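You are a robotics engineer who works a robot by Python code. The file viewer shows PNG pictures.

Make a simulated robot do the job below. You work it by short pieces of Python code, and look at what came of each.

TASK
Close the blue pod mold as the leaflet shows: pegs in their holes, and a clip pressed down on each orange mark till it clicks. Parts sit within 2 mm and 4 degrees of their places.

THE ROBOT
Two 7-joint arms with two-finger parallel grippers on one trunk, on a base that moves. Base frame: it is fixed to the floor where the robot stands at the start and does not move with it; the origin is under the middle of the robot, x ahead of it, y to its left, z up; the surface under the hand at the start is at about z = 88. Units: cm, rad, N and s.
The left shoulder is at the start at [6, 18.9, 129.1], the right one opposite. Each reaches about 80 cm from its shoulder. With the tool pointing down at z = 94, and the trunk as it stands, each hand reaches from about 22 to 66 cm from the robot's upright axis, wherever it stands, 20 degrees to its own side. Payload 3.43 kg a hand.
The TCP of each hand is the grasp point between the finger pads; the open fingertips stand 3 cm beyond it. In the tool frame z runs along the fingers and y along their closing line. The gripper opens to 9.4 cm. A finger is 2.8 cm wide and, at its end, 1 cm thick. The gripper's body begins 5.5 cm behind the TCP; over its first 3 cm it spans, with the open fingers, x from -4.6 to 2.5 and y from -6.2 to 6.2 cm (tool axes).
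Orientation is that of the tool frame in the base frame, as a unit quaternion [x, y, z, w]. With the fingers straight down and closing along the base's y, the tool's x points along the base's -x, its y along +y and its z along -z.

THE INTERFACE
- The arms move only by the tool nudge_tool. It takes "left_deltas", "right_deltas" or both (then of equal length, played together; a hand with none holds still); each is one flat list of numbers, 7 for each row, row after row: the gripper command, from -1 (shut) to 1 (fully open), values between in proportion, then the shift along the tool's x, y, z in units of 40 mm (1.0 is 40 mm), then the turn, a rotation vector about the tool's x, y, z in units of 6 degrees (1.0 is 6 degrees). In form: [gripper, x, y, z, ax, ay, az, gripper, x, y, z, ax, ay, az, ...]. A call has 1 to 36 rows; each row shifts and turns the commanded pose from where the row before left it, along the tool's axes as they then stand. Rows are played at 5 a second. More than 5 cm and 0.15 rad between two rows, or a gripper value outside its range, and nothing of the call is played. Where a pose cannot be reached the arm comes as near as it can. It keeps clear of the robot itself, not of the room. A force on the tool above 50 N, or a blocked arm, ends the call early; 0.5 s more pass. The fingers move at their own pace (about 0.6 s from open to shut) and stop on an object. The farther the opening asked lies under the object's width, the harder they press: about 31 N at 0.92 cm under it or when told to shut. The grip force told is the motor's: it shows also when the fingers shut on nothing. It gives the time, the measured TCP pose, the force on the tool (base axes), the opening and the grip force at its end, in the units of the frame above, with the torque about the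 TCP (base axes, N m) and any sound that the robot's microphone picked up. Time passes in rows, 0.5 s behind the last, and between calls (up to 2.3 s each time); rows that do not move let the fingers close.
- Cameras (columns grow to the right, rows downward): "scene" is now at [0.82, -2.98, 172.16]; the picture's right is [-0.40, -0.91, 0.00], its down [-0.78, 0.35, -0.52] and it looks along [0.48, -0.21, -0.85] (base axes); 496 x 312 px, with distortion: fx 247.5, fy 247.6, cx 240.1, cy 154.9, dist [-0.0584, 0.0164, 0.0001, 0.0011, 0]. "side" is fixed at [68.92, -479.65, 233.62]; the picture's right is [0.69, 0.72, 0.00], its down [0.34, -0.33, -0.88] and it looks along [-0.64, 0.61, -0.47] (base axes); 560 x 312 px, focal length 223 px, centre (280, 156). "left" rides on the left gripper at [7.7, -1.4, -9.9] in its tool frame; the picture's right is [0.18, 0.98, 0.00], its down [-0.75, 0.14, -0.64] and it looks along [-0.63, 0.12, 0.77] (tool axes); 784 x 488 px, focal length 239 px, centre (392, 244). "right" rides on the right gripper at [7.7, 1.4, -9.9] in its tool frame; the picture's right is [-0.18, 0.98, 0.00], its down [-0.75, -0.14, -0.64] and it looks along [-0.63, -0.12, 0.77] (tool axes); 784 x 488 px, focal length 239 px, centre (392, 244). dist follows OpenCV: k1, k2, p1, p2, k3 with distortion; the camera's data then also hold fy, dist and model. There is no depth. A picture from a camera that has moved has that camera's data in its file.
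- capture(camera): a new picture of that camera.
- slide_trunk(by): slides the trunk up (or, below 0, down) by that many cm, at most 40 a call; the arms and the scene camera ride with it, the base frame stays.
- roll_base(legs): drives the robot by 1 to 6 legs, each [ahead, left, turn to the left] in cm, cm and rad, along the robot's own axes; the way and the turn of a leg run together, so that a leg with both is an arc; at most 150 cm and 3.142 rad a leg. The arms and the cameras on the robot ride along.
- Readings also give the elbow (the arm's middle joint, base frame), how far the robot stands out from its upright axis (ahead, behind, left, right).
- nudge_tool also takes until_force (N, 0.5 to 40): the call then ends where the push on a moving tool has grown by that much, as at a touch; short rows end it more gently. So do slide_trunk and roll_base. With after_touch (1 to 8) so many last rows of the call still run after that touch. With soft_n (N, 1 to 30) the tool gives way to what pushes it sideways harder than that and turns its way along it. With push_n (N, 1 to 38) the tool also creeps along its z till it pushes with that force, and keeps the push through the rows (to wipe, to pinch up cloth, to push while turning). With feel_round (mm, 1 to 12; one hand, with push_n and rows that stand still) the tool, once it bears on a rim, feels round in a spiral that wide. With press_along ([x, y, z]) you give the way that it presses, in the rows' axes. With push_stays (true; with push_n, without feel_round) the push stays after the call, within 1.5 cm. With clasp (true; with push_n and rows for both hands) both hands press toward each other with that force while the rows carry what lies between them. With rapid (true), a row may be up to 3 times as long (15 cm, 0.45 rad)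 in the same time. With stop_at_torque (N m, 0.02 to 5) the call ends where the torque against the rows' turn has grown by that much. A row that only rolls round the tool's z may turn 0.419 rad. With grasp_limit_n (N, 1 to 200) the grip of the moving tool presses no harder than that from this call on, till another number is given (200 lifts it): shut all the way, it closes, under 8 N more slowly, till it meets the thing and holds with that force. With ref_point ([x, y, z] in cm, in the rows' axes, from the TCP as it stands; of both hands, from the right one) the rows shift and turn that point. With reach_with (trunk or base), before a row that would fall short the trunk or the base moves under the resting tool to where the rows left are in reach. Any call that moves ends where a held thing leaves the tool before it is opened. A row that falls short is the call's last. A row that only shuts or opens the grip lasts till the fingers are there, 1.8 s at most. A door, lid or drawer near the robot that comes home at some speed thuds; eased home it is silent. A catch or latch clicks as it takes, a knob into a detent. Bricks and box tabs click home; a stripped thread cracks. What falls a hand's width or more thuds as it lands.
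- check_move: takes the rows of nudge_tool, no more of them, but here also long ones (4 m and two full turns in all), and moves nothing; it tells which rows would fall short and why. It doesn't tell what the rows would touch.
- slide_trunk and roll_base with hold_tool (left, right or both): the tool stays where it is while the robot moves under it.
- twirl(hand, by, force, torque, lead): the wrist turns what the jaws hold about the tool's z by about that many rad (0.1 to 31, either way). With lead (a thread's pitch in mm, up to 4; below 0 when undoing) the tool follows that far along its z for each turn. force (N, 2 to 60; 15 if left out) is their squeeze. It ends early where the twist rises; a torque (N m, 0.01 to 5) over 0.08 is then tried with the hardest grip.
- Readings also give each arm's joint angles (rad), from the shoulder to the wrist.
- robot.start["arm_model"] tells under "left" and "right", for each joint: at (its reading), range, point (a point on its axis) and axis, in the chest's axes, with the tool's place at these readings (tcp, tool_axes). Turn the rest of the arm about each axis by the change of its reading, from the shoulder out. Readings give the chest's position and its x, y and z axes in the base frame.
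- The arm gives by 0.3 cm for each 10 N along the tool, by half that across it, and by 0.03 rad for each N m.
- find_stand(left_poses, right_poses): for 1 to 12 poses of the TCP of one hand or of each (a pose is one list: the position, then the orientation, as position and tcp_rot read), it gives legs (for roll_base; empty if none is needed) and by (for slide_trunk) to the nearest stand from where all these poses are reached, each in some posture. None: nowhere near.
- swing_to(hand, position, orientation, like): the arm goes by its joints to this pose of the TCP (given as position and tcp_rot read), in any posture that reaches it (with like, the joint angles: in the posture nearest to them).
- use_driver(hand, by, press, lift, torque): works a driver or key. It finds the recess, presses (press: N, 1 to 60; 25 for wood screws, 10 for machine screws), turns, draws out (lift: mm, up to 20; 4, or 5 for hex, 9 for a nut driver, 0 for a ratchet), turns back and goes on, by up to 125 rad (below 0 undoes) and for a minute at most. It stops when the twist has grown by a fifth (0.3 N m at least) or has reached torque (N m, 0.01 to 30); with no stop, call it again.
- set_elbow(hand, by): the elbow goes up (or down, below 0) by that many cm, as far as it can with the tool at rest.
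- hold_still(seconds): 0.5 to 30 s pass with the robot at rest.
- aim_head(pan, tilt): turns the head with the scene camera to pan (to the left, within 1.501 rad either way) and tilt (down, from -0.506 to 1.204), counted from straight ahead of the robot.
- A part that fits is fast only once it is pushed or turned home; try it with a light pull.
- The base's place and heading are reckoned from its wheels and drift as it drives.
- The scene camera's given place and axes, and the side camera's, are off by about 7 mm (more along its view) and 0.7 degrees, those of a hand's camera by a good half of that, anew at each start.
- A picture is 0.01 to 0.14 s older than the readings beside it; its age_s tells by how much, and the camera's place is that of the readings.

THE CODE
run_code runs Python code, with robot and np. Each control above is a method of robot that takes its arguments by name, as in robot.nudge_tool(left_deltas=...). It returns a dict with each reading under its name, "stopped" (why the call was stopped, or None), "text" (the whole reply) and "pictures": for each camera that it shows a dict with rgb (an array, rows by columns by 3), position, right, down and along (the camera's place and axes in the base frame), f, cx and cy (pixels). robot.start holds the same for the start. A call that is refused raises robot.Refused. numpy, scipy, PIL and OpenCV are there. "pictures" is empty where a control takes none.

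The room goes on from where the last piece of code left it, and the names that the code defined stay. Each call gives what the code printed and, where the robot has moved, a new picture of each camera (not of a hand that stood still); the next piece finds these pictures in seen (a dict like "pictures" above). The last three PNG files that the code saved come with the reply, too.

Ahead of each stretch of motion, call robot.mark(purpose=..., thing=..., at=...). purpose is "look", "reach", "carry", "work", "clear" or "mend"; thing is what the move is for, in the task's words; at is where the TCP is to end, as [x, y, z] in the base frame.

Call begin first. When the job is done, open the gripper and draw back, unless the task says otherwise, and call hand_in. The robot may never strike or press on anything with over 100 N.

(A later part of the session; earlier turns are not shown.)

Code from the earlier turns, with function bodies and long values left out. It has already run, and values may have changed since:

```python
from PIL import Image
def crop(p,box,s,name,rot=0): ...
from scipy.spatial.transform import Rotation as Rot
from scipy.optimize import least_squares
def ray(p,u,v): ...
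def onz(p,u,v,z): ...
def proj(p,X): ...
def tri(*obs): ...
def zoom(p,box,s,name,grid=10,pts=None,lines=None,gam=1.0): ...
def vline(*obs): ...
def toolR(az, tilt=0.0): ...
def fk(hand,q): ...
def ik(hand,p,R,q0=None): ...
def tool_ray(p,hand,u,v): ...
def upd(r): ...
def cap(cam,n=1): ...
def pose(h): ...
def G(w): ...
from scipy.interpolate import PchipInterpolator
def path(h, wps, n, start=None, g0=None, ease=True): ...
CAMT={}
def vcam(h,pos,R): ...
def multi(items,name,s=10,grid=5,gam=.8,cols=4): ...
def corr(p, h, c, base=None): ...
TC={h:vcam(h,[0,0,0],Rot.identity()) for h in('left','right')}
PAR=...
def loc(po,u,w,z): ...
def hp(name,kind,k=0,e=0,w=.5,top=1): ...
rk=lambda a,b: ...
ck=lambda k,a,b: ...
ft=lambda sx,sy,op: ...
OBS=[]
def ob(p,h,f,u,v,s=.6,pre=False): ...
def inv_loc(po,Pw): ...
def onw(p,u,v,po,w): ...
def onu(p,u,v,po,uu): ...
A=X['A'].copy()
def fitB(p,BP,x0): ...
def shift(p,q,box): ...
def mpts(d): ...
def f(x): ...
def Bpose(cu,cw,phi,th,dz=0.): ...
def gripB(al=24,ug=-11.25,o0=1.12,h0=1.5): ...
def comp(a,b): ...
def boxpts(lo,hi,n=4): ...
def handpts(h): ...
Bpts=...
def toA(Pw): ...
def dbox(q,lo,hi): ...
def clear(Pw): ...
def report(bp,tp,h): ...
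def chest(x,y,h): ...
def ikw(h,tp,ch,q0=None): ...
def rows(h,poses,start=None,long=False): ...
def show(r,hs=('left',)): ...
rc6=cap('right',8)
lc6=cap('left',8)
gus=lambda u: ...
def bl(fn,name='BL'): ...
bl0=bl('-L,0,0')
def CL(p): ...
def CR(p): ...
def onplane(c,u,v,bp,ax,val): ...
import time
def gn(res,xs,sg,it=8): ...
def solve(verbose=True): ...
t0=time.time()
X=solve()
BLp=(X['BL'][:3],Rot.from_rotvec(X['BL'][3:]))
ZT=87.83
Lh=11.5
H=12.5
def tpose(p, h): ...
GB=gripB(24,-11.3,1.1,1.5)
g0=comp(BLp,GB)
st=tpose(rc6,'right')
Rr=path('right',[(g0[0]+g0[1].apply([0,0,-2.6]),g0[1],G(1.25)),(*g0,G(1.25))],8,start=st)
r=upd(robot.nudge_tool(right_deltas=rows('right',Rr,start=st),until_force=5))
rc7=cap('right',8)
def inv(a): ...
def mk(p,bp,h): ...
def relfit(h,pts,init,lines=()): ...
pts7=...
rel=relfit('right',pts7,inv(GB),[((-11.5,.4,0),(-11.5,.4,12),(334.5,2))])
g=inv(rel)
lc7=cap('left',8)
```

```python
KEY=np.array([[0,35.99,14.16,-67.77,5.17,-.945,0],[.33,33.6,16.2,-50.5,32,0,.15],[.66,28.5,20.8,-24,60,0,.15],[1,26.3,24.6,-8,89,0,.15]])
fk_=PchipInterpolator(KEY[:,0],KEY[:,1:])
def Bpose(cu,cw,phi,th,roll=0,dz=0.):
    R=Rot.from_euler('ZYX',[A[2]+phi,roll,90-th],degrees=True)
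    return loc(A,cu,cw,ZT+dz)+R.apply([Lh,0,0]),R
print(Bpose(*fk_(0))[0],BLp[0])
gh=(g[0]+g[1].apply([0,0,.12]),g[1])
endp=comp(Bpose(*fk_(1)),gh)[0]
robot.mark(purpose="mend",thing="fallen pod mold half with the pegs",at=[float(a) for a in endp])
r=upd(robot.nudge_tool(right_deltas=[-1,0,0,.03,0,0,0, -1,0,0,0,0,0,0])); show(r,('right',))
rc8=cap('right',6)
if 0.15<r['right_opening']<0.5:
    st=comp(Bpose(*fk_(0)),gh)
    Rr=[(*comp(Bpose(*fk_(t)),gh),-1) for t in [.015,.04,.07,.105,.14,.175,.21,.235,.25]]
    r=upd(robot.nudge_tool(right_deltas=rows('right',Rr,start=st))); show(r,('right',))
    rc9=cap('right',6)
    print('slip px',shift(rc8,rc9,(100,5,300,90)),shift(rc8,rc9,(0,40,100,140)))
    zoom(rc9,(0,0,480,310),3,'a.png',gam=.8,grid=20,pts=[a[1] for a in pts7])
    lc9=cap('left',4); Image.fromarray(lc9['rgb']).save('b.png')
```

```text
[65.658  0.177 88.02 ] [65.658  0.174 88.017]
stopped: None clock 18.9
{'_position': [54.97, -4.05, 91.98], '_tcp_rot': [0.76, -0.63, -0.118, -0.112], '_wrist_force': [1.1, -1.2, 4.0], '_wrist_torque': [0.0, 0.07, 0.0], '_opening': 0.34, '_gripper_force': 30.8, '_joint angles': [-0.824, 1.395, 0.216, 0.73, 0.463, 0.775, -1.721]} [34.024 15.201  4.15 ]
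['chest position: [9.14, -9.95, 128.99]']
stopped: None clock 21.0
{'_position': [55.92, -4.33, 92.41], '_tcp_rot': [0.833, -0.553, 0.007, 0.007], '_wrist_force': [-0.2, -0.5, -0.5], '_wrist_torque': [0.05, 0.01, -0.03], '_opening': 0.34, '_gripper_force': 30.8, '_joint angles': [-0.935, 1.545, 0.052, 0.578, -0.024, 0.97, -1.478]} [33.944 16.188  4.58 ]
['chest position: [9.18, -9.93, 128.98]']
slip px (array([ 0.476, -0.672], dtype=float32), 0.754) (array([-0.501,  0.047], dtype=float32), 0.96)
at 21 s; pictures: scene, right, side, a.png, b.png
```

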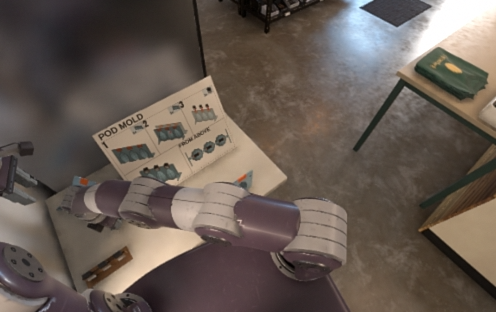

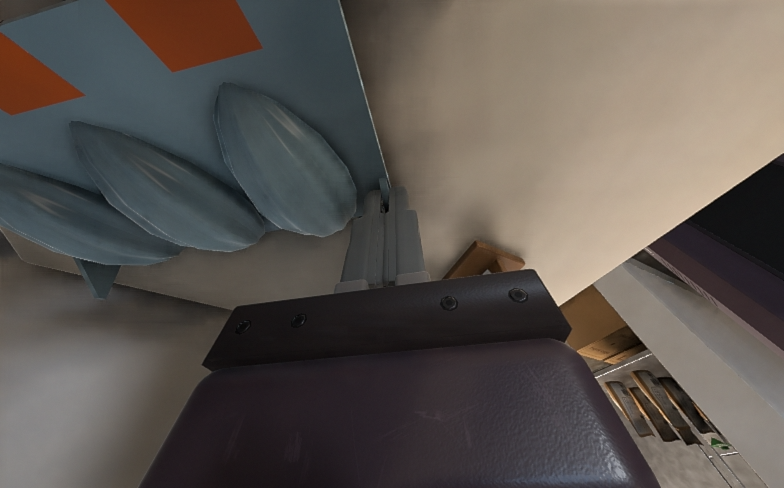

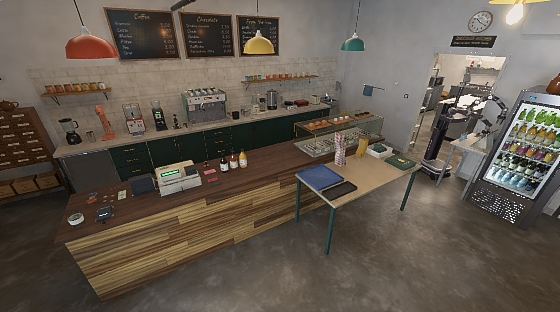

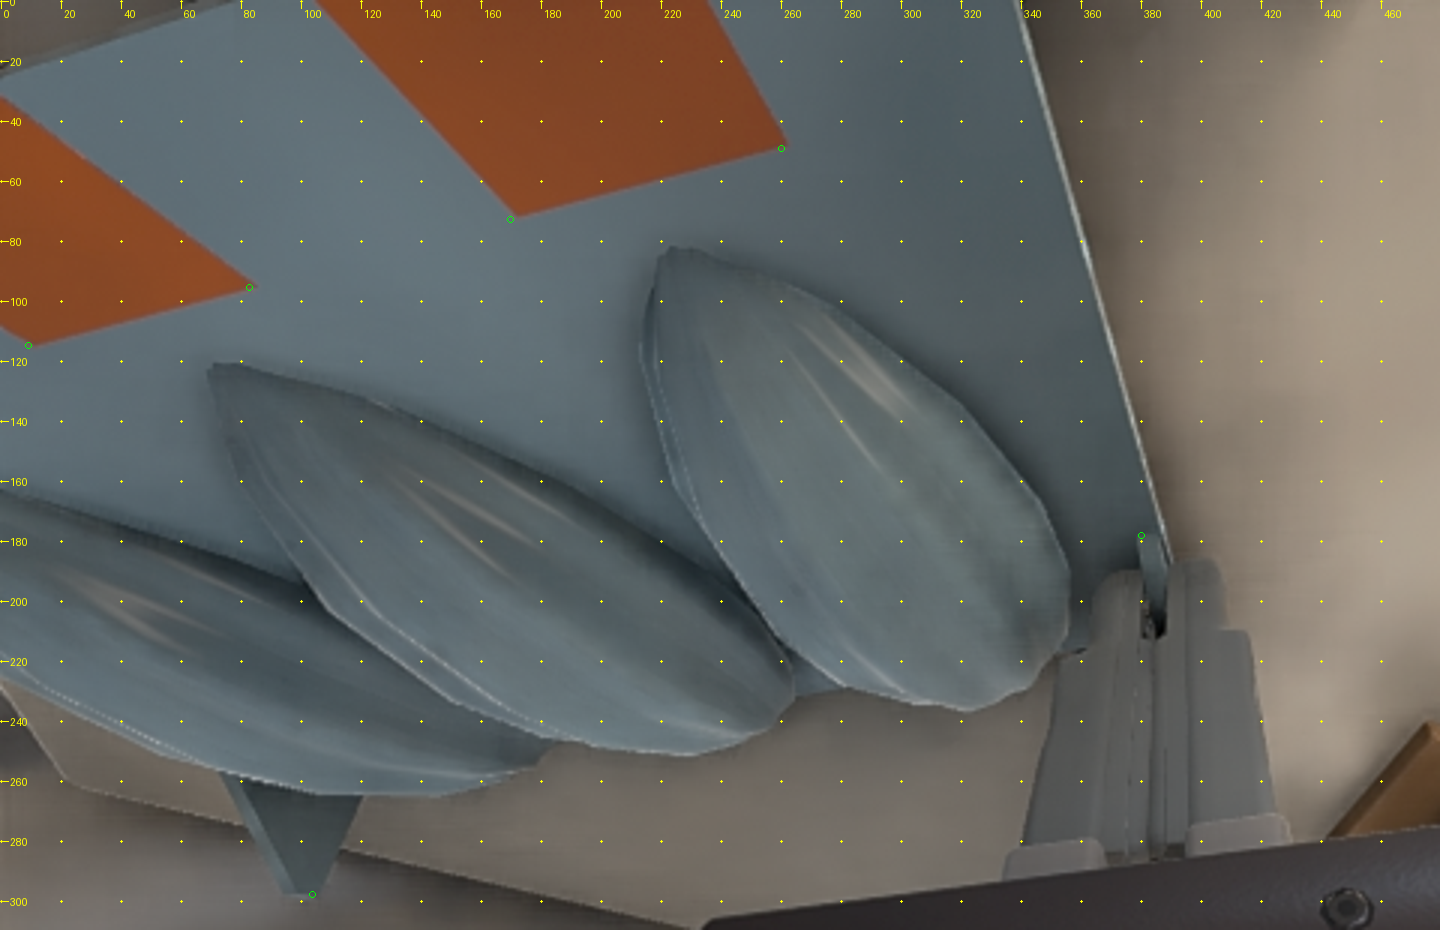

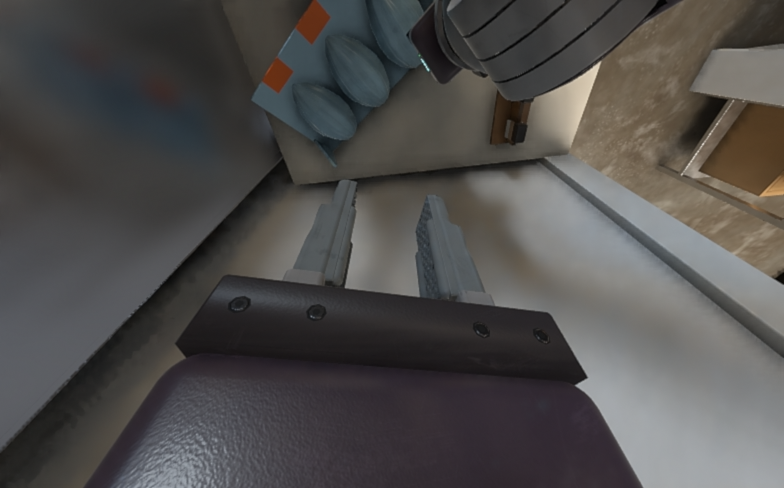

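```python
gh=(g[0]+g[1].apply([0,0,.1]),g[1])
def Bstate(bp):
    e=bp[1].as_euler('ZYX',degrees=True); c=toA((bp[0]+bp[1].apply([[-Lh,0,0],[Lh,0,0]])))
    return np.array([c[0,0],c[0,1],e[0]-A[2],90-e[2],e[1],c[0,2]]),c[1]
print('planned',fk_(.25)); print('by reading',Bstate(comp(pose('right'),inv(gh)))); print('by cam',Bstate(comp(tpose(rc9,'right'),inv(gh))))
print('at grip',Bstate(comp(tpose(rc8,'right'),inv(gh))))
st=tpose(rc9,'right'); s0=Bstate(comp(st,inv(gh)))[0]
K2=np.array([np.r_[0,s0],[.25,31.3,17.3,-39,41,0,.2],[.6,28.2,20.8,-22,63,0,.2],[1,26.4,24.6,-8,84,0,.2]])
f2=PchipInterpolator(K2[:,0],K2[:,1:]); t=np.arange(1,21)/20; t=.5*t+.5*t*t*(3-2*t)
Rr=[(*comp(Bpose(*f2(a)),gh),-1) for a in t]
for a,p in zip(t[::2],Rr[::2]): print(f2(a).round(1),report(Bpose(*f2(a)),p[:2],'right'))
print(robot.check_move(right_deltas=rows('right',Rr+[(*comp(Bpose(26.4,24.6,-8,90,0,0),gh),-1)],start=st))['text'])
```

```text
planned [ 34.36   15.539 -55.399  25.39   -0.077   0.138]
by reading (array([ 34.443,  15.581, -55.627,  25.726,   0.33 ,  -0.06 ]), array([47.428, 34.565, -0.192]))
by cam (array([ 34.38 ,  15.501, -55.596,  25.74 ,   0.279,   0.107]), array([47.375, 34.477, -0.005]))
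at grip (array([ 36.09 ,  14.181, -67.813,   5.799,  -1.113,   0.021]), array([44.774, 35.474,  0.468]))
[ 34.   15.7 -53.5  27.5   0.2   0.1]  B:leaf 0.9 wall 3.3 back 1.5 | body: | cam:leaf 2.4 | wrist:
[ 33.   16.2 -48.1  32.1   0.1   0.2]  B:leaf 0.9 wall 2.5 back 1.9 | body: | cam:leaf 2.7 | wrist:
[ 31.8  16.9 -41.8  38.1   0.    0.2]  B:leaf 1.0 wall 1.8 back 2.7 | body: | cam:leaf 3.4 | wrist:
[ 30.6  17.9 -35.4  45.2   0.    0.2]  B:leaf 1.3 wall 1.4 back 3.9 | body: | cam: | wrist:
[ 29.4  19.1 -29.2  53.    0.    0.2]  B:leaf 1.5 wall 1.4 | body: | cam: | wrist:
[ 28.4  20.4 -23.6  60.8   0.    0.2]  B:leaf 1.8 wall 1.5 | body: | cam: | wrist:
[ 27.7  21.6 -18.6  67.7   0.    0.2]  B:leaf 1.9 wall 1.8 | body: | cam: | wrist:
[ 27.1  22.7 -14.5  73.9   0.    0.2]  B:leaf 2.0 wall 2.1 | body:rack 4.0 table 4.0 | cam: | wrist:
[ 26.7  23.6 -11.2  78.9   0.    0.2]  B:leaf 2.0 wall 2.4 | body:rack 2.8 table 3.1 | cam: | wrist:rack 3.8
[26.5 24.3 -8.8 82.6  0.   0.2]  B:leaf 2.0 wall 2.6 | body:leaf 3.7 rack 2.2 table 2.4 | cam: | wrist:rack 4.0
every row is in reach
at 21 s; pictures: scene, side
```

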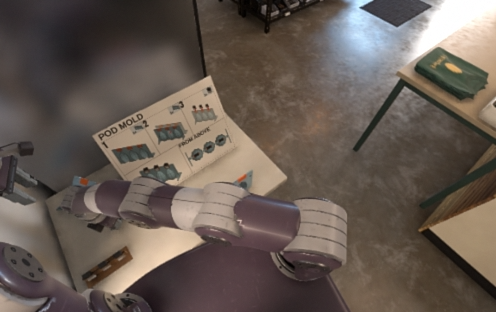

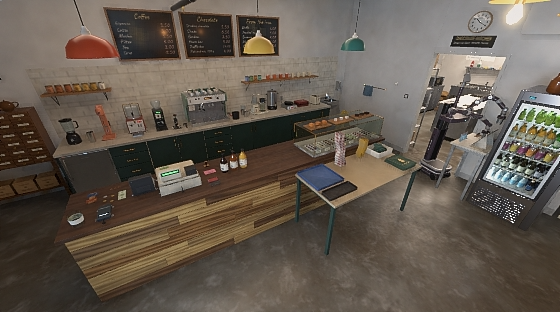

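```python
robot.mark(purpose="mend",thing="fallen pod mold half with the pegs",at=[float(a) for a in endp])
r=upd(robot.nudge_tool(right_deltas=rows('right',Rr,start=st),until_force=14)); show(r,('right','left'))
rc10=cap('right',6); lc10=cap('left',6)
print('by cam',Bstate(comp(tpose(rc10,'right'),inv(gh))))
bp=comp(tpose(rc10,'right'),inv(gh))
zoom(rc10,(0,0,480,310),3,'a.png',gam=.8,grid=20,pts=[a[1] for a in pts7])
zoom(lc10,(300,0,620,240),4,'b.png',gam=.8,grid=20,pts=np.r_[mk(lc10,bp,'left'),proj(CL(lc10),bp[0]+bp[1].apply([[11.3,4,0]]))])
```

```text
stopped: None clock 25.6
{'_position': [59.31, -11.89, 91.01], '_tcp_rot': [0.856, -0.145, 0.489, 0.084], '_wrist_force': [0.0, 0.1, -0.3], '_wrist_torque': [0.05, 0.01, 0.03], '_opening': 0.34, '_gripper_force': 30.9, '_joint angles': [-1.03, 1.281, 0.688, 0.717, -1.929, 0.815, -0.499]} [27.233 21.047  3.18 ]
{'_position': [65.36, 2.81, 117.93], '_tcp_rot': [-0.498, 0.867, 0.0, 0.002], '_wrist_force': [0.4, -0.6, 0.1], '_wrist_torque': [-0.02, -0.02, 0.0], '_opening': 4.02, '_gripper_force': 0.0, '_joint angles': [0.424, 0.433, 0.262, 1.574, -0.002, 0.867, 1.079]} [42.857 23.975 30.1  ]
['chest position: [9.17, -9.94, 128.96]']
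by cam (array([26.385, 24.653, -7.861, 84.103,  0.007,  0.205]), array([49.168, 27.799,  0.203]))
at 26 s; pictures: scene, right, side, a.png, b.png
```

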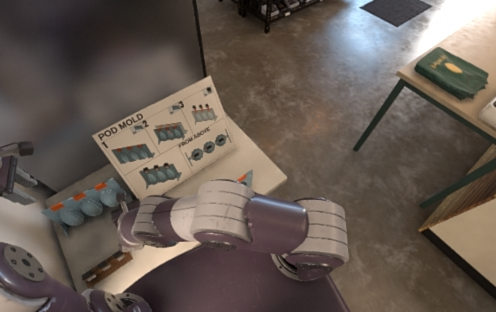

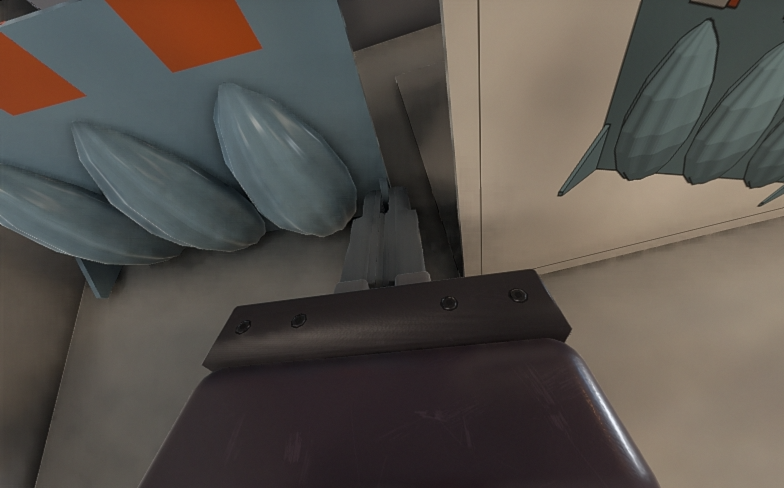

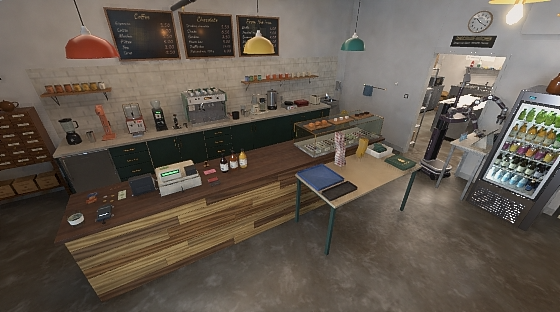

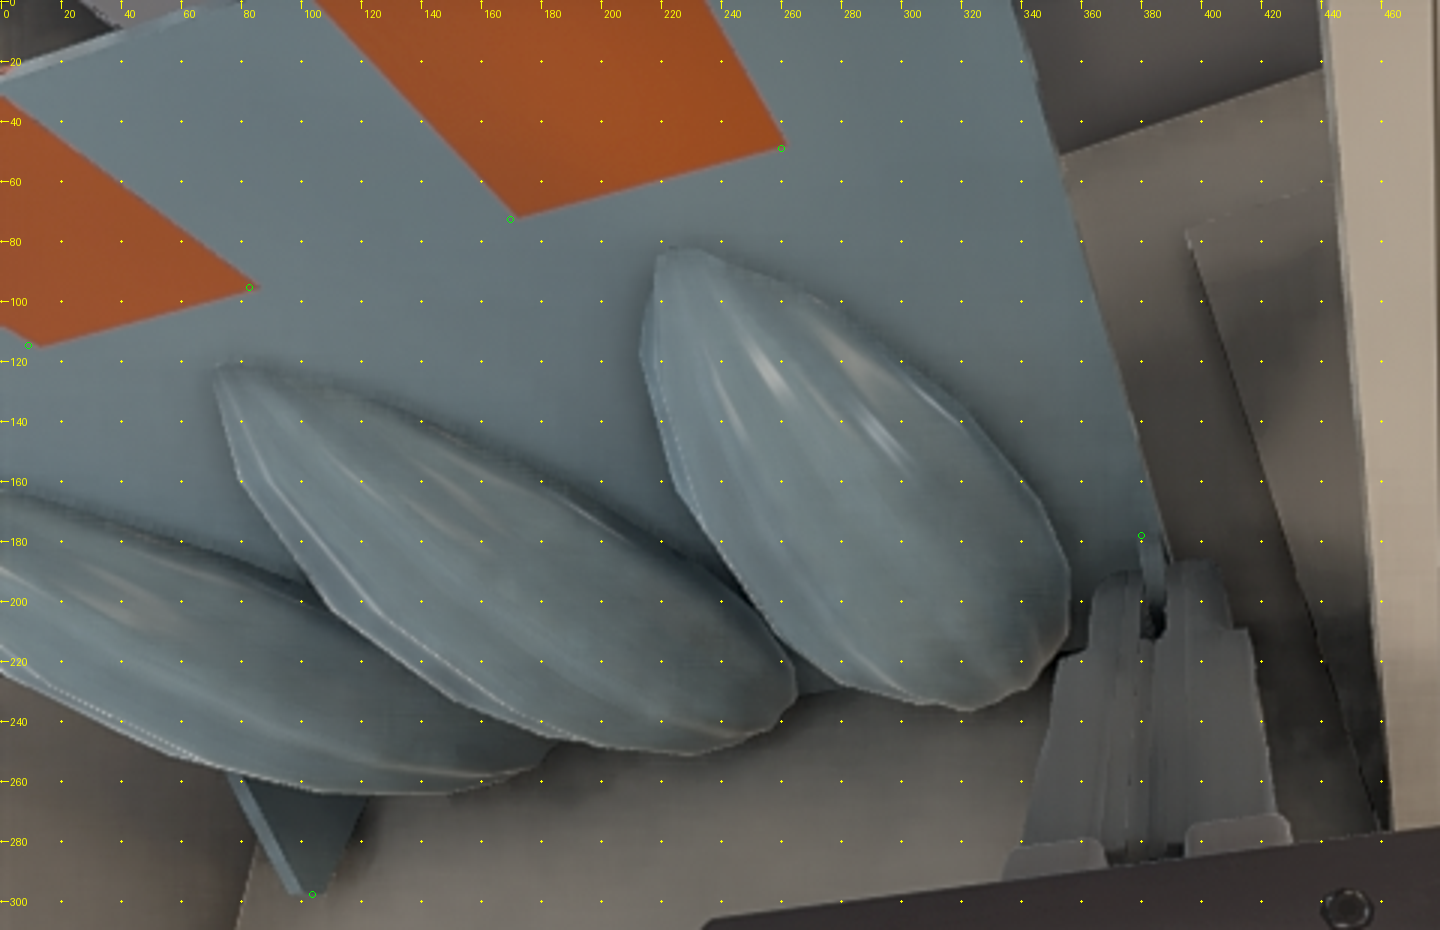

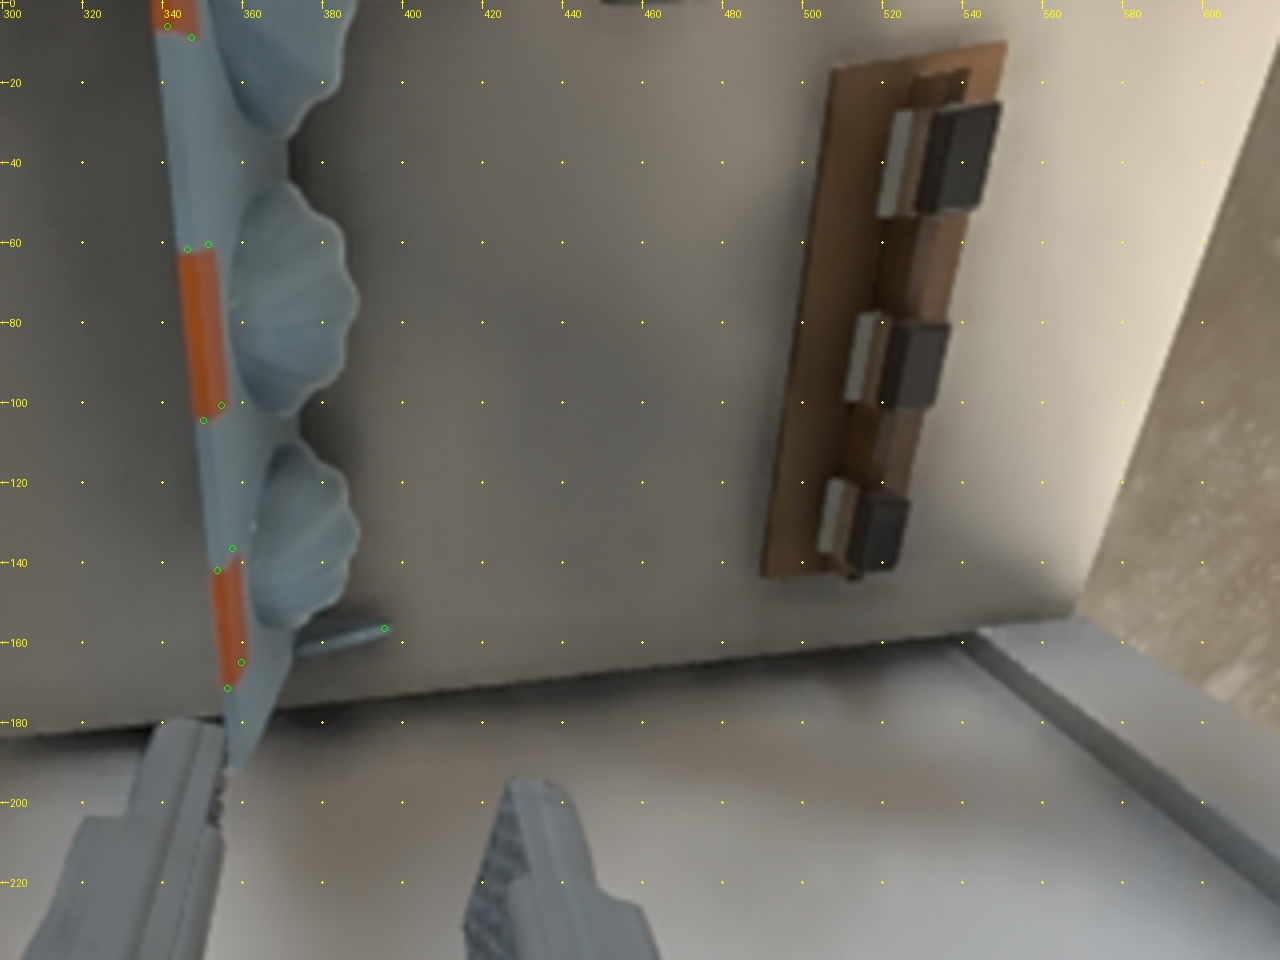

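```python
st=tpose(rc10,'right'); s0=Bstate(comp(st,inv(gh)))[0]; s1=s0.copy(); s1[3:]=[89.7,0,0.0]
Rr=[(*comp(Bpose(*(s0+(s1-s0)*a)),gh),-1) for a in(.3,.6,.85,1)]
r=upd(robot.nudge_tool(right_deltas=rows('right',Rr,start=st),until_force=5)); show(r,('right',))
rc11=cap('right',2); s2=Bstate(comp(tpose(rc11,'right'),inv(gh))); print(s2)
if s2[0][3]>87:
    r=upd(robot.nudge_tool(right_deltas=[G(1.25),0,0,0,0,0,0])); show(r,('right',))
    lc12=cap('left',6); rc12=cap('right',6)
    bp=Bpose(*s1[:3],90,0,0)
    zoom(lc12,(320,0,440,210),6,'b.png',gam=.8,grid=10,pts=np.r_[mk(lc12,bp,'left'),proj(CL(lc12),bp[0]+bp[1].apply([[11.3,4,0]]))])
```

```text
stopped: None clock 27.1
{'_position': [59.14, -11.9, 90.59], '_tcp_rot': [0.83, -0.144, 0.531, 0.093], '_wrist_force': [1.1, -0.4, 1.5], '_wrist_torque': [0.0, -0.1, -0.03], '_opening': 0.34, '_gripper_force': 30.4, '_joint angles': [-1.054, 1.417, 0.487, 0.853, -2.005, 0.944, -0.382]} [27.189 20.882  2.76 ]
['chest position: [9.14, -9.94, 128.98]']
(array([26.41 , 24.581, -8.054, 89.772, -0.014,  0.035]), array([49.183, 27.803,  0.041]))
stopped: None clock 27.7
{'_position': [58.98, -11.92, 90.42], '_tcp_rot': [0.829, -0.145, 0.531, 0.094], '_wrist_force': [-2.7, -0.6, 4.3], '_wrist_torque': [-0.04, -0.03, -0.04], '_opening': 1.22, '_gripper_force': 0.1, '_joint angles': [-1.054, 1.421, 0.485, 0.852, -2.002, 0.944, -0.384]} [27.136 20.73   2.59 ]
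['left_mean force: [-0.49, -0.44, -0.22]', 'right_mean force: [-0.44, -1.42, 2.89]', 'chest position: [9.0, -9.97, 128.94]']
at 28 s; pictures: scene, right, side, b.png
```

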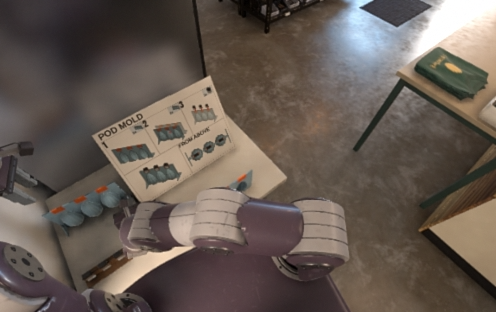

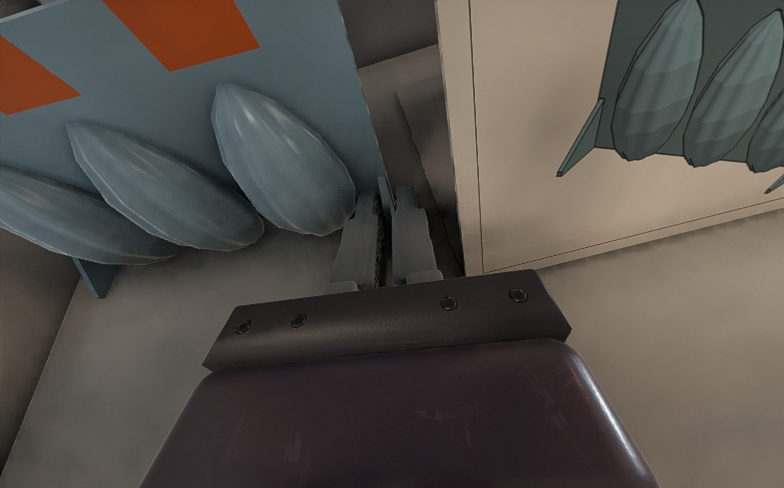

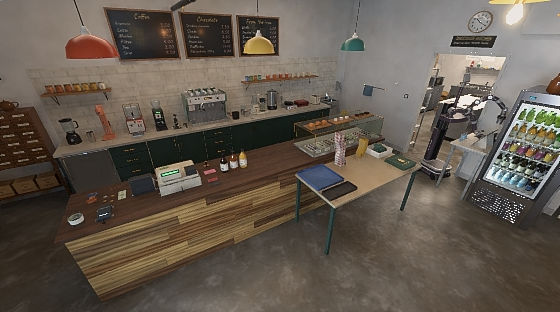

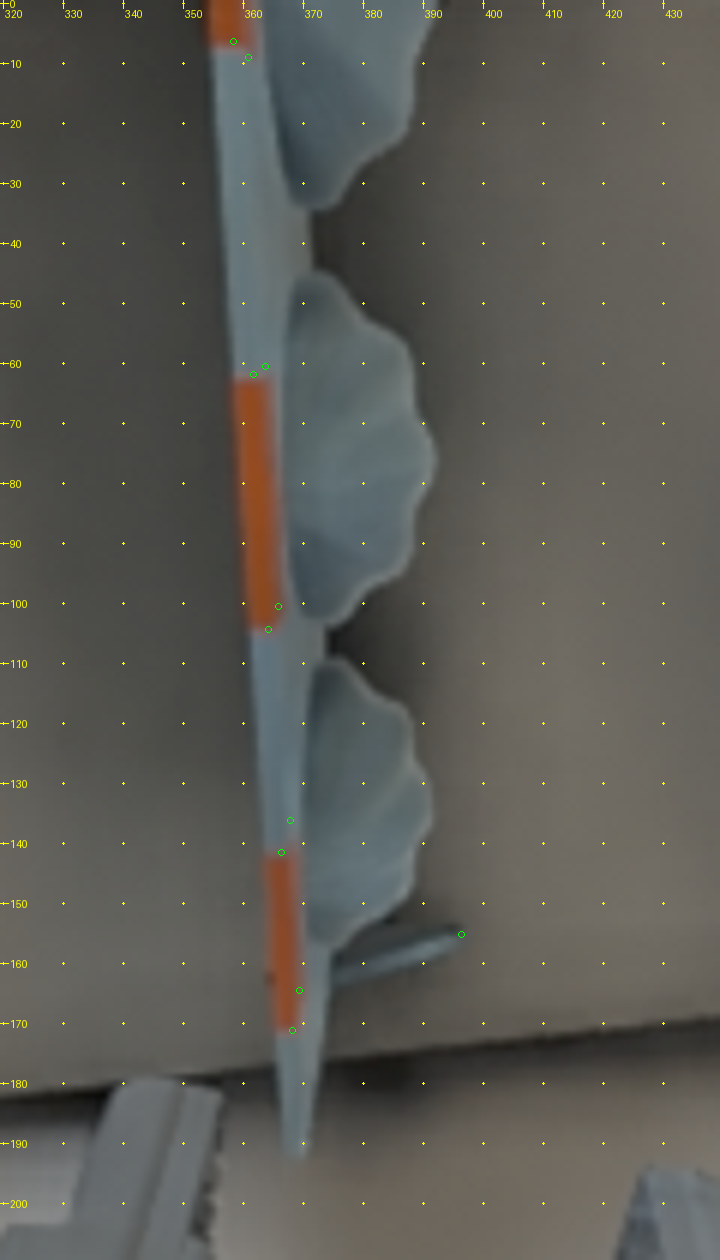

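```python
b=Bpose(*s1[:3],90,0,0)[0]; PAR['B2']=([b[0],b[1],A[2]-8],[2,2,5])
for a in [(hp('B2','m',-1,1),356.7,7.2),(hp('B2','m',0,-1),360.5,62.3),(hp('B2','m',0,1),362.8,104.8),(hp('B2','m',1,-1),365.2,141.5),(hp('B2','m',1,1),367,171.5),(hp('B2','end',1),368.7,192.3)]: ob(lc12,'left',*a)
ob(lc12,'left',lambda x:loc(x['B2'],x['mold'][0]-.25,-x['mold2'][1],x['zt'][0]),396.3,155)
for a in [(rk(-1,1),507.7,16.3),(rk(-1,-1),551,9.6),(rk(1,1),490,144.3)]: ob(lc12,'left',*a)
X=solve(False); B2=X['B2'].copy(); print(B2,toA(loc(B2,0,0,ZT)[None]),X['zt'])
st=tpose(rc12,'right')
wR=[(st[0]+st[1].apply([0,0,-4.5])+[0,0,1.0],st[1],G(1.25)),(loc(A,23,12,101),toolR(332,-48),G(1.25)),(loc(A,4,4,115),toolR(280,-15),G(5)),([27,-62,119],toolR(195),1)]
def path(h,wps,n,start=None,g0=None,ease=True):
    from scipy.spatial.transform import Slerp
    p0,R0=start if start is not None else pose(h)
    Ps=np.array([p0]+[w[0] for w in wps],float); Rs=[R0]+[w[1] for w in wps]
    Q=[Rs[0].as_quat()]
    for R in Rs[1:]: q=R.as_quat(); Q.append(q if q@Q[-1]>0 else -q)
    gs=np.array([wps[0][2] if g0 is None else g0]+[w[2] for w in wps],float)
    s=np.r_[0,np.cumsum(np.maximum(np.linalg.norm(np.diff(Ps,axis=0),axis=1),[28*(a.inv()*b).magnitude() for a,b in zip(Rs,Rs[1:])])+1e-3)]
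    t=np.arange(1,n+1)/n
    if ease: t=.4*t+.6*t*t*(3-2*t)
    t=t*s[-1]; fp=PchipInterpolator(s,Ps); fr=PchipInterpolator(s,np.array(Q))
    return [(fp(a),Rot.from_quat(fr(a)),float(np.interp(a,s,gs))) for a in t]
Rr=path('right',wR,32,start=st)
for p in Rr[::2]: print(toA(p[0][None])[0],round(clear(p[0]+p[1].apply(boxpts([-1.4,-3,0],[1.4,3,3])))['A'],1),report(bp,p[:2],'right'))
stl=tpose(lc12,'left'); gR=toolR(180+B2[2]); hov=(loc(B2,0,-.2,105.5),gR,G(4))
L=[(*stl,G(4))]*14+path('left',[hov],12,start=stl)+[hov]*6
print(robot.check_move(left_deltas=rows('left',L,start=stl),right_deltas=rows('right',Rr,start=st))['text'])
GF=(np.array([0,.2,H+.7]),toolR(180))
def Bup(u,w,phi,dz): return loc(A,u,w,ZT+dz),Rot.from_euler('z',A[2]+phi,degrees=True)
wB=[(37.8,25.7,-8,.7),(36.5,19,-14,1),(30,12,-24,1),(24.8,4.2,-27,1),(20,-.6,-13,1),(14,-2.6,-2,1),(0,-2.5,0,.8)]
LL=path('left',[(*comp(Bup(*w),GF),-1) for w in wB],32,start=comp(Bup(37.8,26.2,-8,0),GF))
for p in LL[::2]: print(toA(p[0][None])[0],report(comp(p[:2],inv(GF)),p[:2],'left'))
```

```text
[66.395 -2.519 70.376] [[37.851 26.074  0.   ]] [87.83]
[27.479 19.599  3.338] 19.6  B:leaf 2.1 wall 2.7 | body:rack 0.4 table 1.5 | cam: | wrist:rack 2.2
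[27.765 16.971  5.279] 17.9  B:leaf 2.1 wall 2.7 | body:rack 0.3 table 3.4 | cam: | wrist:rack 3.4
[26.452 14.549  8.447] 15.3  B:leaf 2.1 wall 2.7 | body:rack 2.7 | cam: | wrist:
[23.587 12.41  12.467] 11.6  B:leaf 2.1 wall 2.7 | body: | cam: | wrist:
[20.419 10.318 16.034] 8.2  B:leaf 2.1 wall 2.7 | body: | cam: | wrist:
[16.579  8.326 19.762] 5.5  B:leaf 2.1 wall 2.7 | body: | cam: | wrist:
[12.172  6.52  23.253] 7.4  B:leaf 2.1 wall 2.7 | body: | cam: | wrist:
[ 7.41   4.95  25.987] 10.2  B:leaf 2.1 wall 2.7 | body: | cam: | wrist:
[ 2.538  3.627 27.513] 11.8  B:leaf 2.1 wall 2.7 | body: | cam: | wrist:
[-2.424  2.484 28.569] 12.8  B:leaf 2.1 wall 2.7 | body: | cam: | wrist:
[-7.411  1.528 29.458] 13.8  B:leaf 2.1 wall 2.7 | body: | cam: | wrist:
[-12.279   0.782  30.152] 14.5  B:leaf 2.1 wall 2.7 | body: | cam: | wrist:
[-16.874   0.246  30.646] 15.4  B:leaf 2.1 wall 2.7 | body: | cam: | wrist:
[-21.032  -0.098  30.955] 16.8  B:leaf 2.1 wall 2.7 | body: | cam: | wrist:
[-24.584  -0.285  31.112] 18.5  B:leaf 2.1 wall 2.7 | body: | cam: | wrist:
[-27.362  -0.364  31.166] 20.1  B:leaf 2.1 wall 2.7 | body: | cam: | wrist:
every row is in reach
[37.836 25.565 13.876]  B:leaf 2.2 wall 2.7 | body: | cam:leaf 2.8 | wrist:
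[37.546 23.866 14.068]  B:leaf 1.9 wall 2.9 | body: | cam:leaf 3.6 | wrist:
[37.004 21.046 14.179]  B:leaf 1.4 wall 3.4 | body: | cam: | wrist:
[36.264 17.956 14.2  ]  B:leaf 2.2 | body: | cam: | wrist:
[33.952 15.283 14.2  ]  B:rack 3.9 | body: | cam: | wrist:
[30.742 12.57  14.2  ]  B:rack 2.8 | body: | cam: | wrist:
[28.292  9.186 14.2  ]  B:rack 1.5 | body: | cam: | wrist:
[25.984  5.507 14.2  ]  B:rack -0.1 | body: | cam: | wrist:
[23.255  2.064 14.2  ]  B:rack 0.4 A 2.1 | body: | cam: | wrist:
[20.061 -0.785 14.2  ]  B:rack 3.8 A 1.9 | body: | cam: | wrist:
[16.185 -2.38  14.2  ]  B:A 1.9 | body: | cam: | wrist:
[12.341 -2.979 14.196]  B:A 2.0 | body: | cam: | wrist:
[ 8.805 -3.258 14.165]  B:A 2.1 | body: | cam: | wrist:
[ 5.615 -3.312 14.117]  B:A 2.1 | body: | cam: | wrist:
[ 2.903 -3.147 14.064]  B:A 1.9 | body: | cam: | wrist:
[ 0.792 -2.853 14.018]  B:A 1.6 | body: | cam: | wrist:
at 28 s; pictures: scene, side
```

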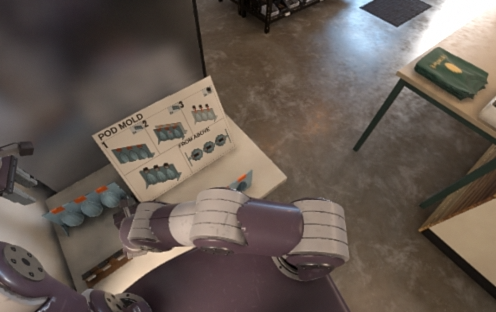

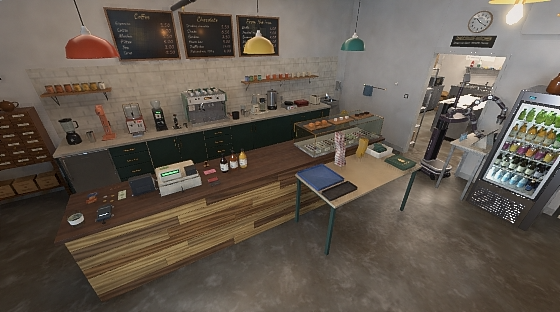

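```python
bp=(loc(B2,0,0,ZT),Rot.from_euler('z',B2[2],degrees=True))
gn_=comp(inv(bp),st); print(gn_[0]+gn_[1].apply([0,0,3]))
ug=(gn_[0]+gn_[1].apply([0,0,3]))[0]
wR[0]=(*comp(bp,gripB(35,ug-.05,4.6,4.0)),G(1.25)); wR[1]=(loc(A,23.5,12.5,102),toolR(332,-42),G(1.25))
Rr=path('right',wR,32,start=st)
for p in Rr[:9]:
    q=comp(inv(bp),p[:2]); print(q[0]+q[1].apply([0,0,3]),report(bp,p[:2],'right'))
t=robot.check_move(left_deltas=rows('left',L,start=stl),right_deltas=rows('right',Rr,start=st))['text']; print(t)
ok=min(clear(p[0]+p[1].apply(handpts('right')['body']))['rack'] for p in Rr)>1
if 'every row' in t and ok:
    robot.mark(purpose="mend",thing="pod mold half with the pegs, to be gripped anew",at=[float(a) for a in hov[0]])
    r=upd(robot.nudge_tool(left_deltas=rows('left',L,start=stl),right_deltas=rows('right',Rr,start=st))); show(r,('left','right'))
    lc13=cap('left',8); rc13=cap('right',8)
    zoom(lc13,(320,0,480,300),4.5,'a.png',gam=.8,pts=proj(CL(lc13),[hp('B2','m',k,e)(X) for k in(-1,0,1) for e in(-1,1)]))
```

```text
[-11.347   1.116   1.423]
[-11.211   2.044   1.979]  B:leaf 2.2 wall 2.6 | body:rack 0.7 table 1.8 | cam: | wrist:rack 2.9
[-11.157   3.136   2.724]  B:leaf 2.2 wall 2.6 | body:rack 1.6 table 3.1 | cam: | wrist:rack 3.8
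[-11.307   4.307   3.707]  B:leaf 2.2 wall 2.6 | body:rack 2.3 | cam: | wrist:
[-11.813   5.465   5.03 ]  B:leaf 2.2 wall 2.6 | body:rack 3.2 | cam: | wrist:
[-12.709   6.609   6.77 ]  B:leaf 2.2 wall 2.6 | body: | cam: | wrist:
[-13.949   7.723   8.788]  B:leaf 2.2 wall 2.6 | body: | cam: | wrist:
[-15.415   8.813  10.821]  B:leaf 2.2 wall 2.6 | body: | cam: | wrist:
[-16.946   9.901  12.546]  B:leaf 2.2 wall 2.6 | body: | cam: | wrist:
[-18.725  10.978  14.219]  B:leaf 2.2 wall 2.6 | body: | cam: | wrist:
every row is in reach
at 28 s; pictures: scene, side
```

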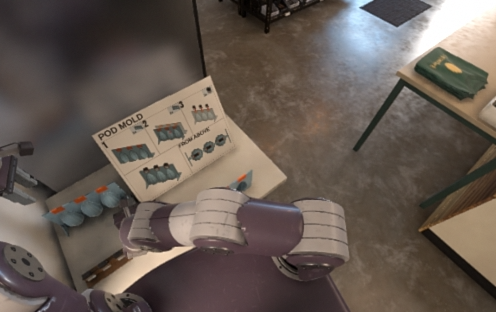

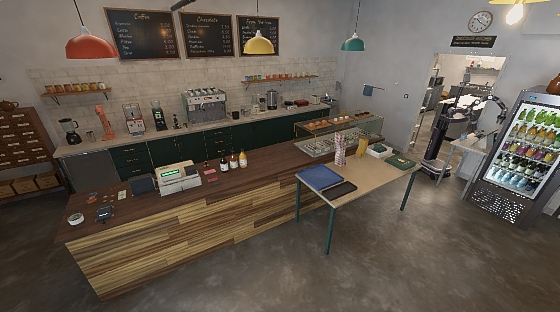

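```python
RAf=Rot.from_euler('z',A[2],degrees=True)
_path=path
def path(h,wps,n,start=None,g0=None,ease=True):
    s=start if start is not None else pose(h); I=RAf.inv()
    out=_path(h,[(I.apply(np.array(w[0],float)),I*w[1],w[2]) for w in wps],n,(I.apply(s[0]),I*s[1]),g0,ease)
    return [(RAf.apply(p),RAf*R,g) for p,R,g in out]
first=[(*comp(bp,gripB(a,ug-d,o,h)),G(1.25)) for a,d,o,h in [(27.5,0,1.6,1.8),(30.5,.02,2.5,2.4),(33.5,.04,3.6,3.2),(36.5,.08,4.9,4.3)]]
Rr=first+path('right',wR[1:],26,start=first[-1][:2])
for p in Rr[:7]:
    q=comp(inv(bp),p[:2]); print(q[0]+q[1].apply([0,0,3]),report(bp,p[:2],'right'))
L=[(*stl,G(4))]*14+path('left',[hov],12,start=stl)+[hov]*4
t=robot.check_move(left_deltas=rows('left',L,start=stl),right_deltas=rows('right',Rr,start=st))['text']; print(t)
ok=min(clear(p[0]+p[1].apply(handpts('right')['body']))['rack'] for p in Rr)>1
if 'every row' in t and ok:
    robot.mark(purpose="mend",thing="pod mold half with the pegs, to be gripped anew",at=[float(a) for a in hov[0]])
    r=upd(robot.nudge_tool(left_deltas=rows('left',L,start=stl),right_deltas=rows('right',Rr,start=st))); show(r,('left','right'))
    lc13=cap('left',8); rc13=cap('right',8)
    zoom(lc13,(320,0,480,300),4.5,'a.png',gam=.8,pts=proj(CL(lc13),[hp('B2','m',k,e)(X) for k in(-1,0,1) for e in(-1,1)]))
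```

```text
[-11.347   1.6     1.8  ]  B:leaf 2.2 wall 2.6 | body:rack 1.1 table 1.6 | cam: | wrist:rack 3.1
[-11.367   2.5     2.4  ]  B:leaf 2.2 wall 2.6 | body:rack 1.2 table 2.8 | cam: | wrist:rack 3.7
[-11.387   3.6     3.2  ]  B:leaf 2.2 wall 2.6 | body:rack 2.0 | cam: | wrist:
[-11.427   4.9     4.3  ]  B:leaf 2.2 wall 2.6 | body:rack 2.8 | cam: | wrist:
[-12.04    5.623   5.503]  B:leaf 2.2 wall 2.6 | body:rack 3.8 | cam: | wrist:
[-12.864   6.529   7.019]  B:leaf 2.2 wall 2.6 | body: | cam: | wrist:
[-13.913   7.568   8.762]  B:leaf 2.2 wall 2.6 | body: | cam: | wrist:
Traceback (most recent call last):
  File "code38", line 13, in <module>
    t=robot.check_move(left_deltas=rows('left',L,start=stl),right_deltas=rows('right',Rr,start=st))['text']; print(t)
                                                                         ~~~~^^^^^^^^^^^^^^^^^^^^^
  File "code25", line 6, in rows
    assert long or (np.linalg.norm(d)<5 and np.linalg.norm(w)<.15),(d,w)
           ^^^^^^^^^^^^^^^^^^^^^^^^^^^^^^^^^^^^^^^^^^^^^^^^^^^^^^^
AssertionError: (array([ 1.318,  2.849, -1.481]), array([-0.064, -0.07 ,  0.117]))
at 28 s; pictures: none, as the robot has not moved
```

```python
Rr=first+path('right',wR[1:],30,start=first[-1][:2])
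L=[(*stl,G(4))]*18+path('left',[hov],16,start=stl)
t=robot.check_move(left_deltas=rows('left',L,start=stl),right_deltas=rows('right',Rr,start=st))['text']; print(t)
if 'every row' in t:
    robot.mark(purpose="mend",thing="pod mold half with the pegs, to be gripped anew",at=[float(a) for a in hov[0]])
    r=upd(robot.nudge_tool(left_deltas=rows('left',L,start=stl),right_deltas=rows('right',Rr,start=st))); show(r,('left','right'))
    lc13=cap('left',8); rc13=cap('right',8)
    zoom(lc13,(320,0,480,300),4.5,'a.png',gam=.8,pts=proj(CL(lc13),[hp('B2','m',k,e)(X) for k in(-1,0,1) for e in(-1,1)]))
```

```text
every row is in reach
stopped: None clock 35.7
{'_position': [66.24, -2.46, 105.62], '_tcp_rot': [-0.574, 0.819, -0.004, -0.004], '_wrist_force': [0.5, 0.0, -0.4], '_wrist_torque': [-0.01, -0.04, -0.01], '_opening': 4.02, '_gripper_force': 0.0, '_joint angles': [0.314, 0.689, 0.358, 1.484, 0.019, 0.613, 1.354]} [37.877 25.911 17.79 ]
{'_position': [27.55, -61.86, 118.93], '_tcp_rot': [-0.134, 0.991, 0.001, 0.001], '_wrist_force': [0.5, -0.5, 0.2], '_wrist_torque': [0.01, -0.01, -0.01], '_opening': 9.3, '_gripper_force': 0.0, '_joint angles': [0.531, 0.384, 0.126, 1.834, 0.005, 0.796, -1.262]} [-28.159   0.132  31.1  ]
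['chest position: [9.01, -10.08, 129.05]']
at 36 s; pictures: scene, right, left, side, a.png
```

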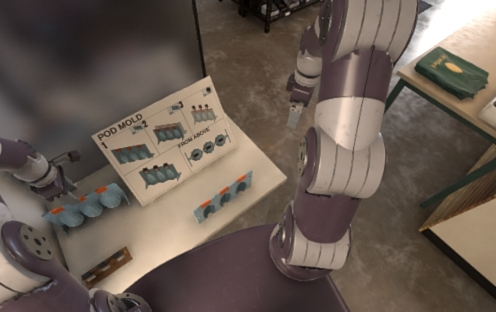

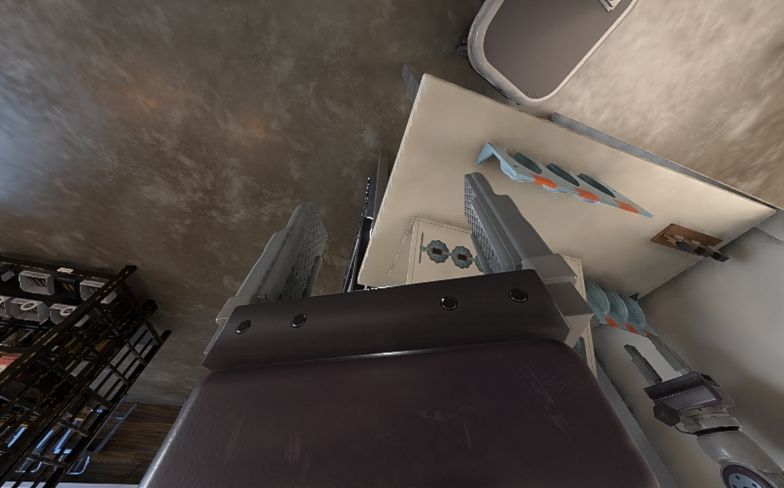

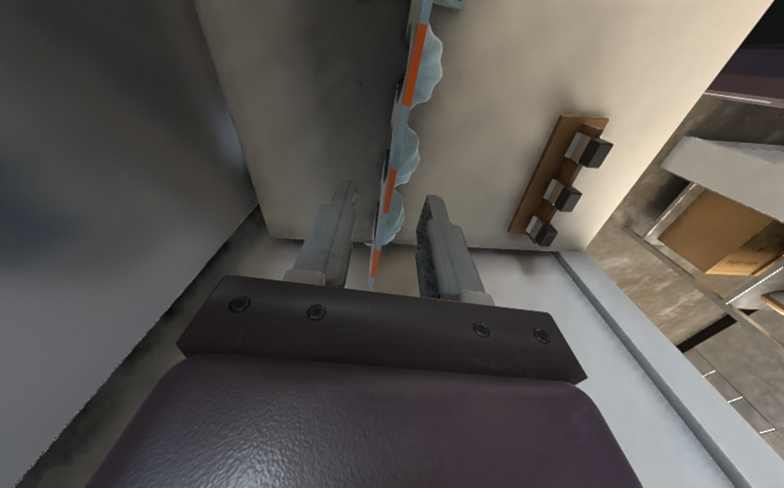

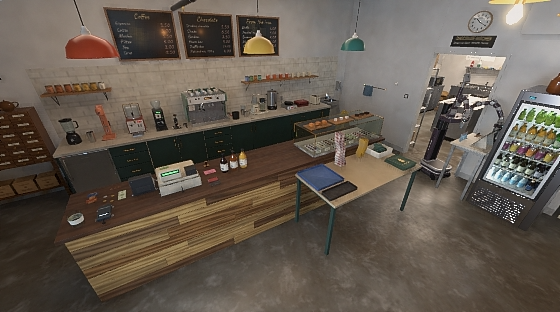

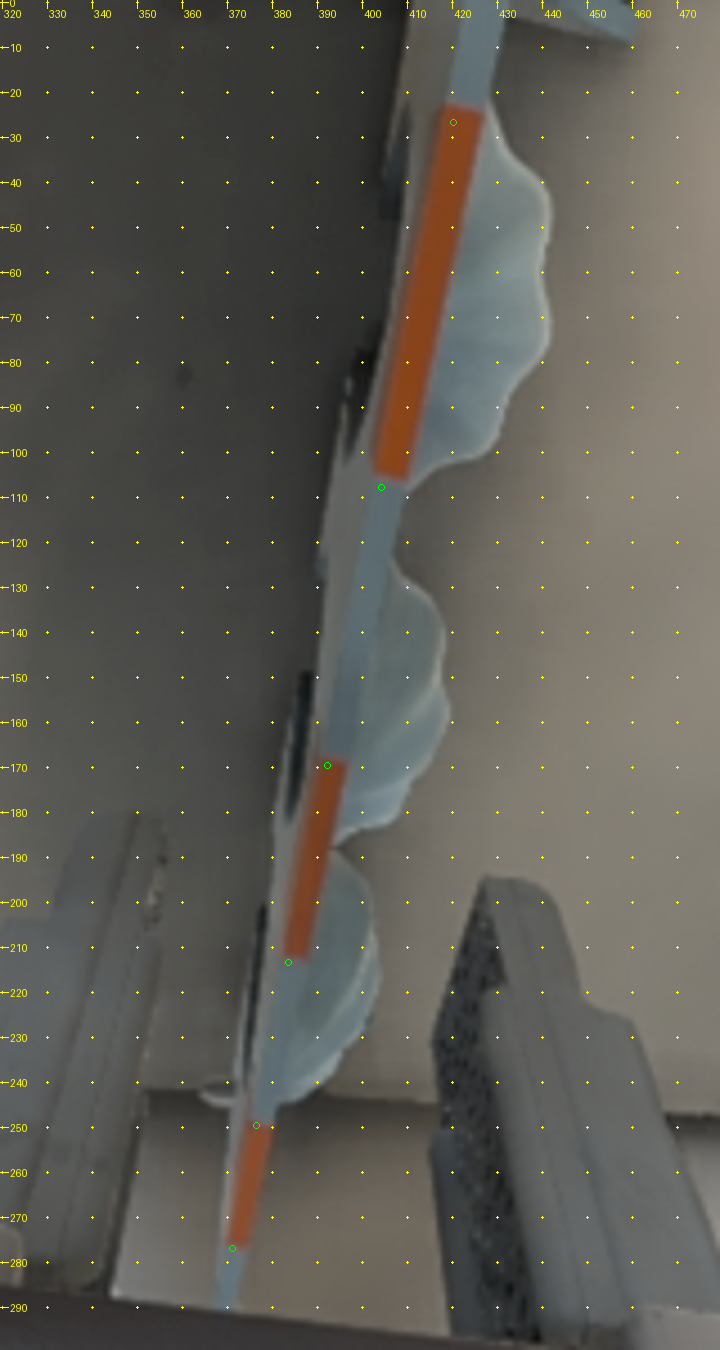

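```python
for a in [(hp('B2','m',-1,-1),422.5,23.3),(hp('B2','m',-1,1),406.3,105.3),(hp('B2','m',0,-1),393.7,168),(hp('B2','m',0,1),385,212.3),(hp('B2','m',1,-1),377.7,249.3),(hp('B2','m',1,1),372.3,276.7)]: ob(lc13,'left',*a)
X=solve(False); B2=X['B2'].copy(); print(B2,X[id(lc13)],X['zt'],X['mold'])
bp=(loc(B2,0,0,X['zt'][0]),Rot.from_euler('z',B2[2],degrees=True))
GF=(np.array([0,.2,H+.78]),toolR(180)); gp=comp(bp,GF); stl=tpose(lc13,'left')
robot.mark(purpose="mend",thing="pod mold half with the pegs, to be gripped anew",at=[float(a) for a in gp[0]])
L=path('left',[(*gp,G(2.0))],5,start=stl,g0=G(4))+[(*gp,G(2.0)),(*gp,-1)]
r=upd(robot.nudge_tool(left_deltas=rows('left',L,start=stl))); show(r)
lc14=cap('left',8); print(tpose(lc14,'left')[0],gp[0])
zoom(lc14,(340,0,480,230),6,'a.png',gam=.8,pts=proj(CL(lc14),[hp('B2','m',k,e)(X) for k in(-1,0,1) for e in(-1,1)]))
# best clearance pose for each station of the low path
for u in (34,32,30,28,26,24,22,20,18):
    best=max(((min(v for k,v in clear(b[0]+b[1].apply(Bpts)).items() if k!='table'),w,ph) for w in np.arange(-3,18,.5) for ph in range(-40,1,5) for b in [Bup(u,w,ph,1)]))
    print(u,np.round(best,1))
```

```text
[66.351 -2.561 70.353] [-0.063 -0.029  0.02   0.001 -0.     0.001] [87.85] [11.488 12.48   0.405  7.014  1.7  ]
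stopped: None clock 37.6
{'_position': [66.21, -2.58, 101.31], '_tcp_rot': [-0.576, 0.817, 0.001, 0.002], '_wrist_force': [-0.2, 0.0, 0.9], '_wrist_torque': [-0.07, -0.05, 0.03], '_opening': 0.32, '_gripper_force': 31.3, '_joint angles': [0.305, 0.78, 0.389, 1.44, -0.007, 0.531, 1.388]} [37.753 25.906 13.48 ]
['left_mean force: [-0.25, -0.1, -0.06]', 'right_mean force: [-0.13, -0.02, -0.17]', 'chest position: [9.01, -10.1, 129.05]']
[ 66.093  -2.443 101.184] [ 66.162  -2.494 101.13 ]
34 [ 6.7 -3.   0. ]
32 [ 6.7 -3.   0. ]
30 [ 6.7 -3.   0. ]
28 [ 5.9 -3.   0. ]
26 [ 5. -3. -5.]
24 [  4.3  -3.  -10. ]
22 [  4.  -3. -15.]
20 [  4.7  -3.  -20. ]
18 [  5.9  -3.  -35. ]
at 38 s; pictures: scene, left, side, a.png
```

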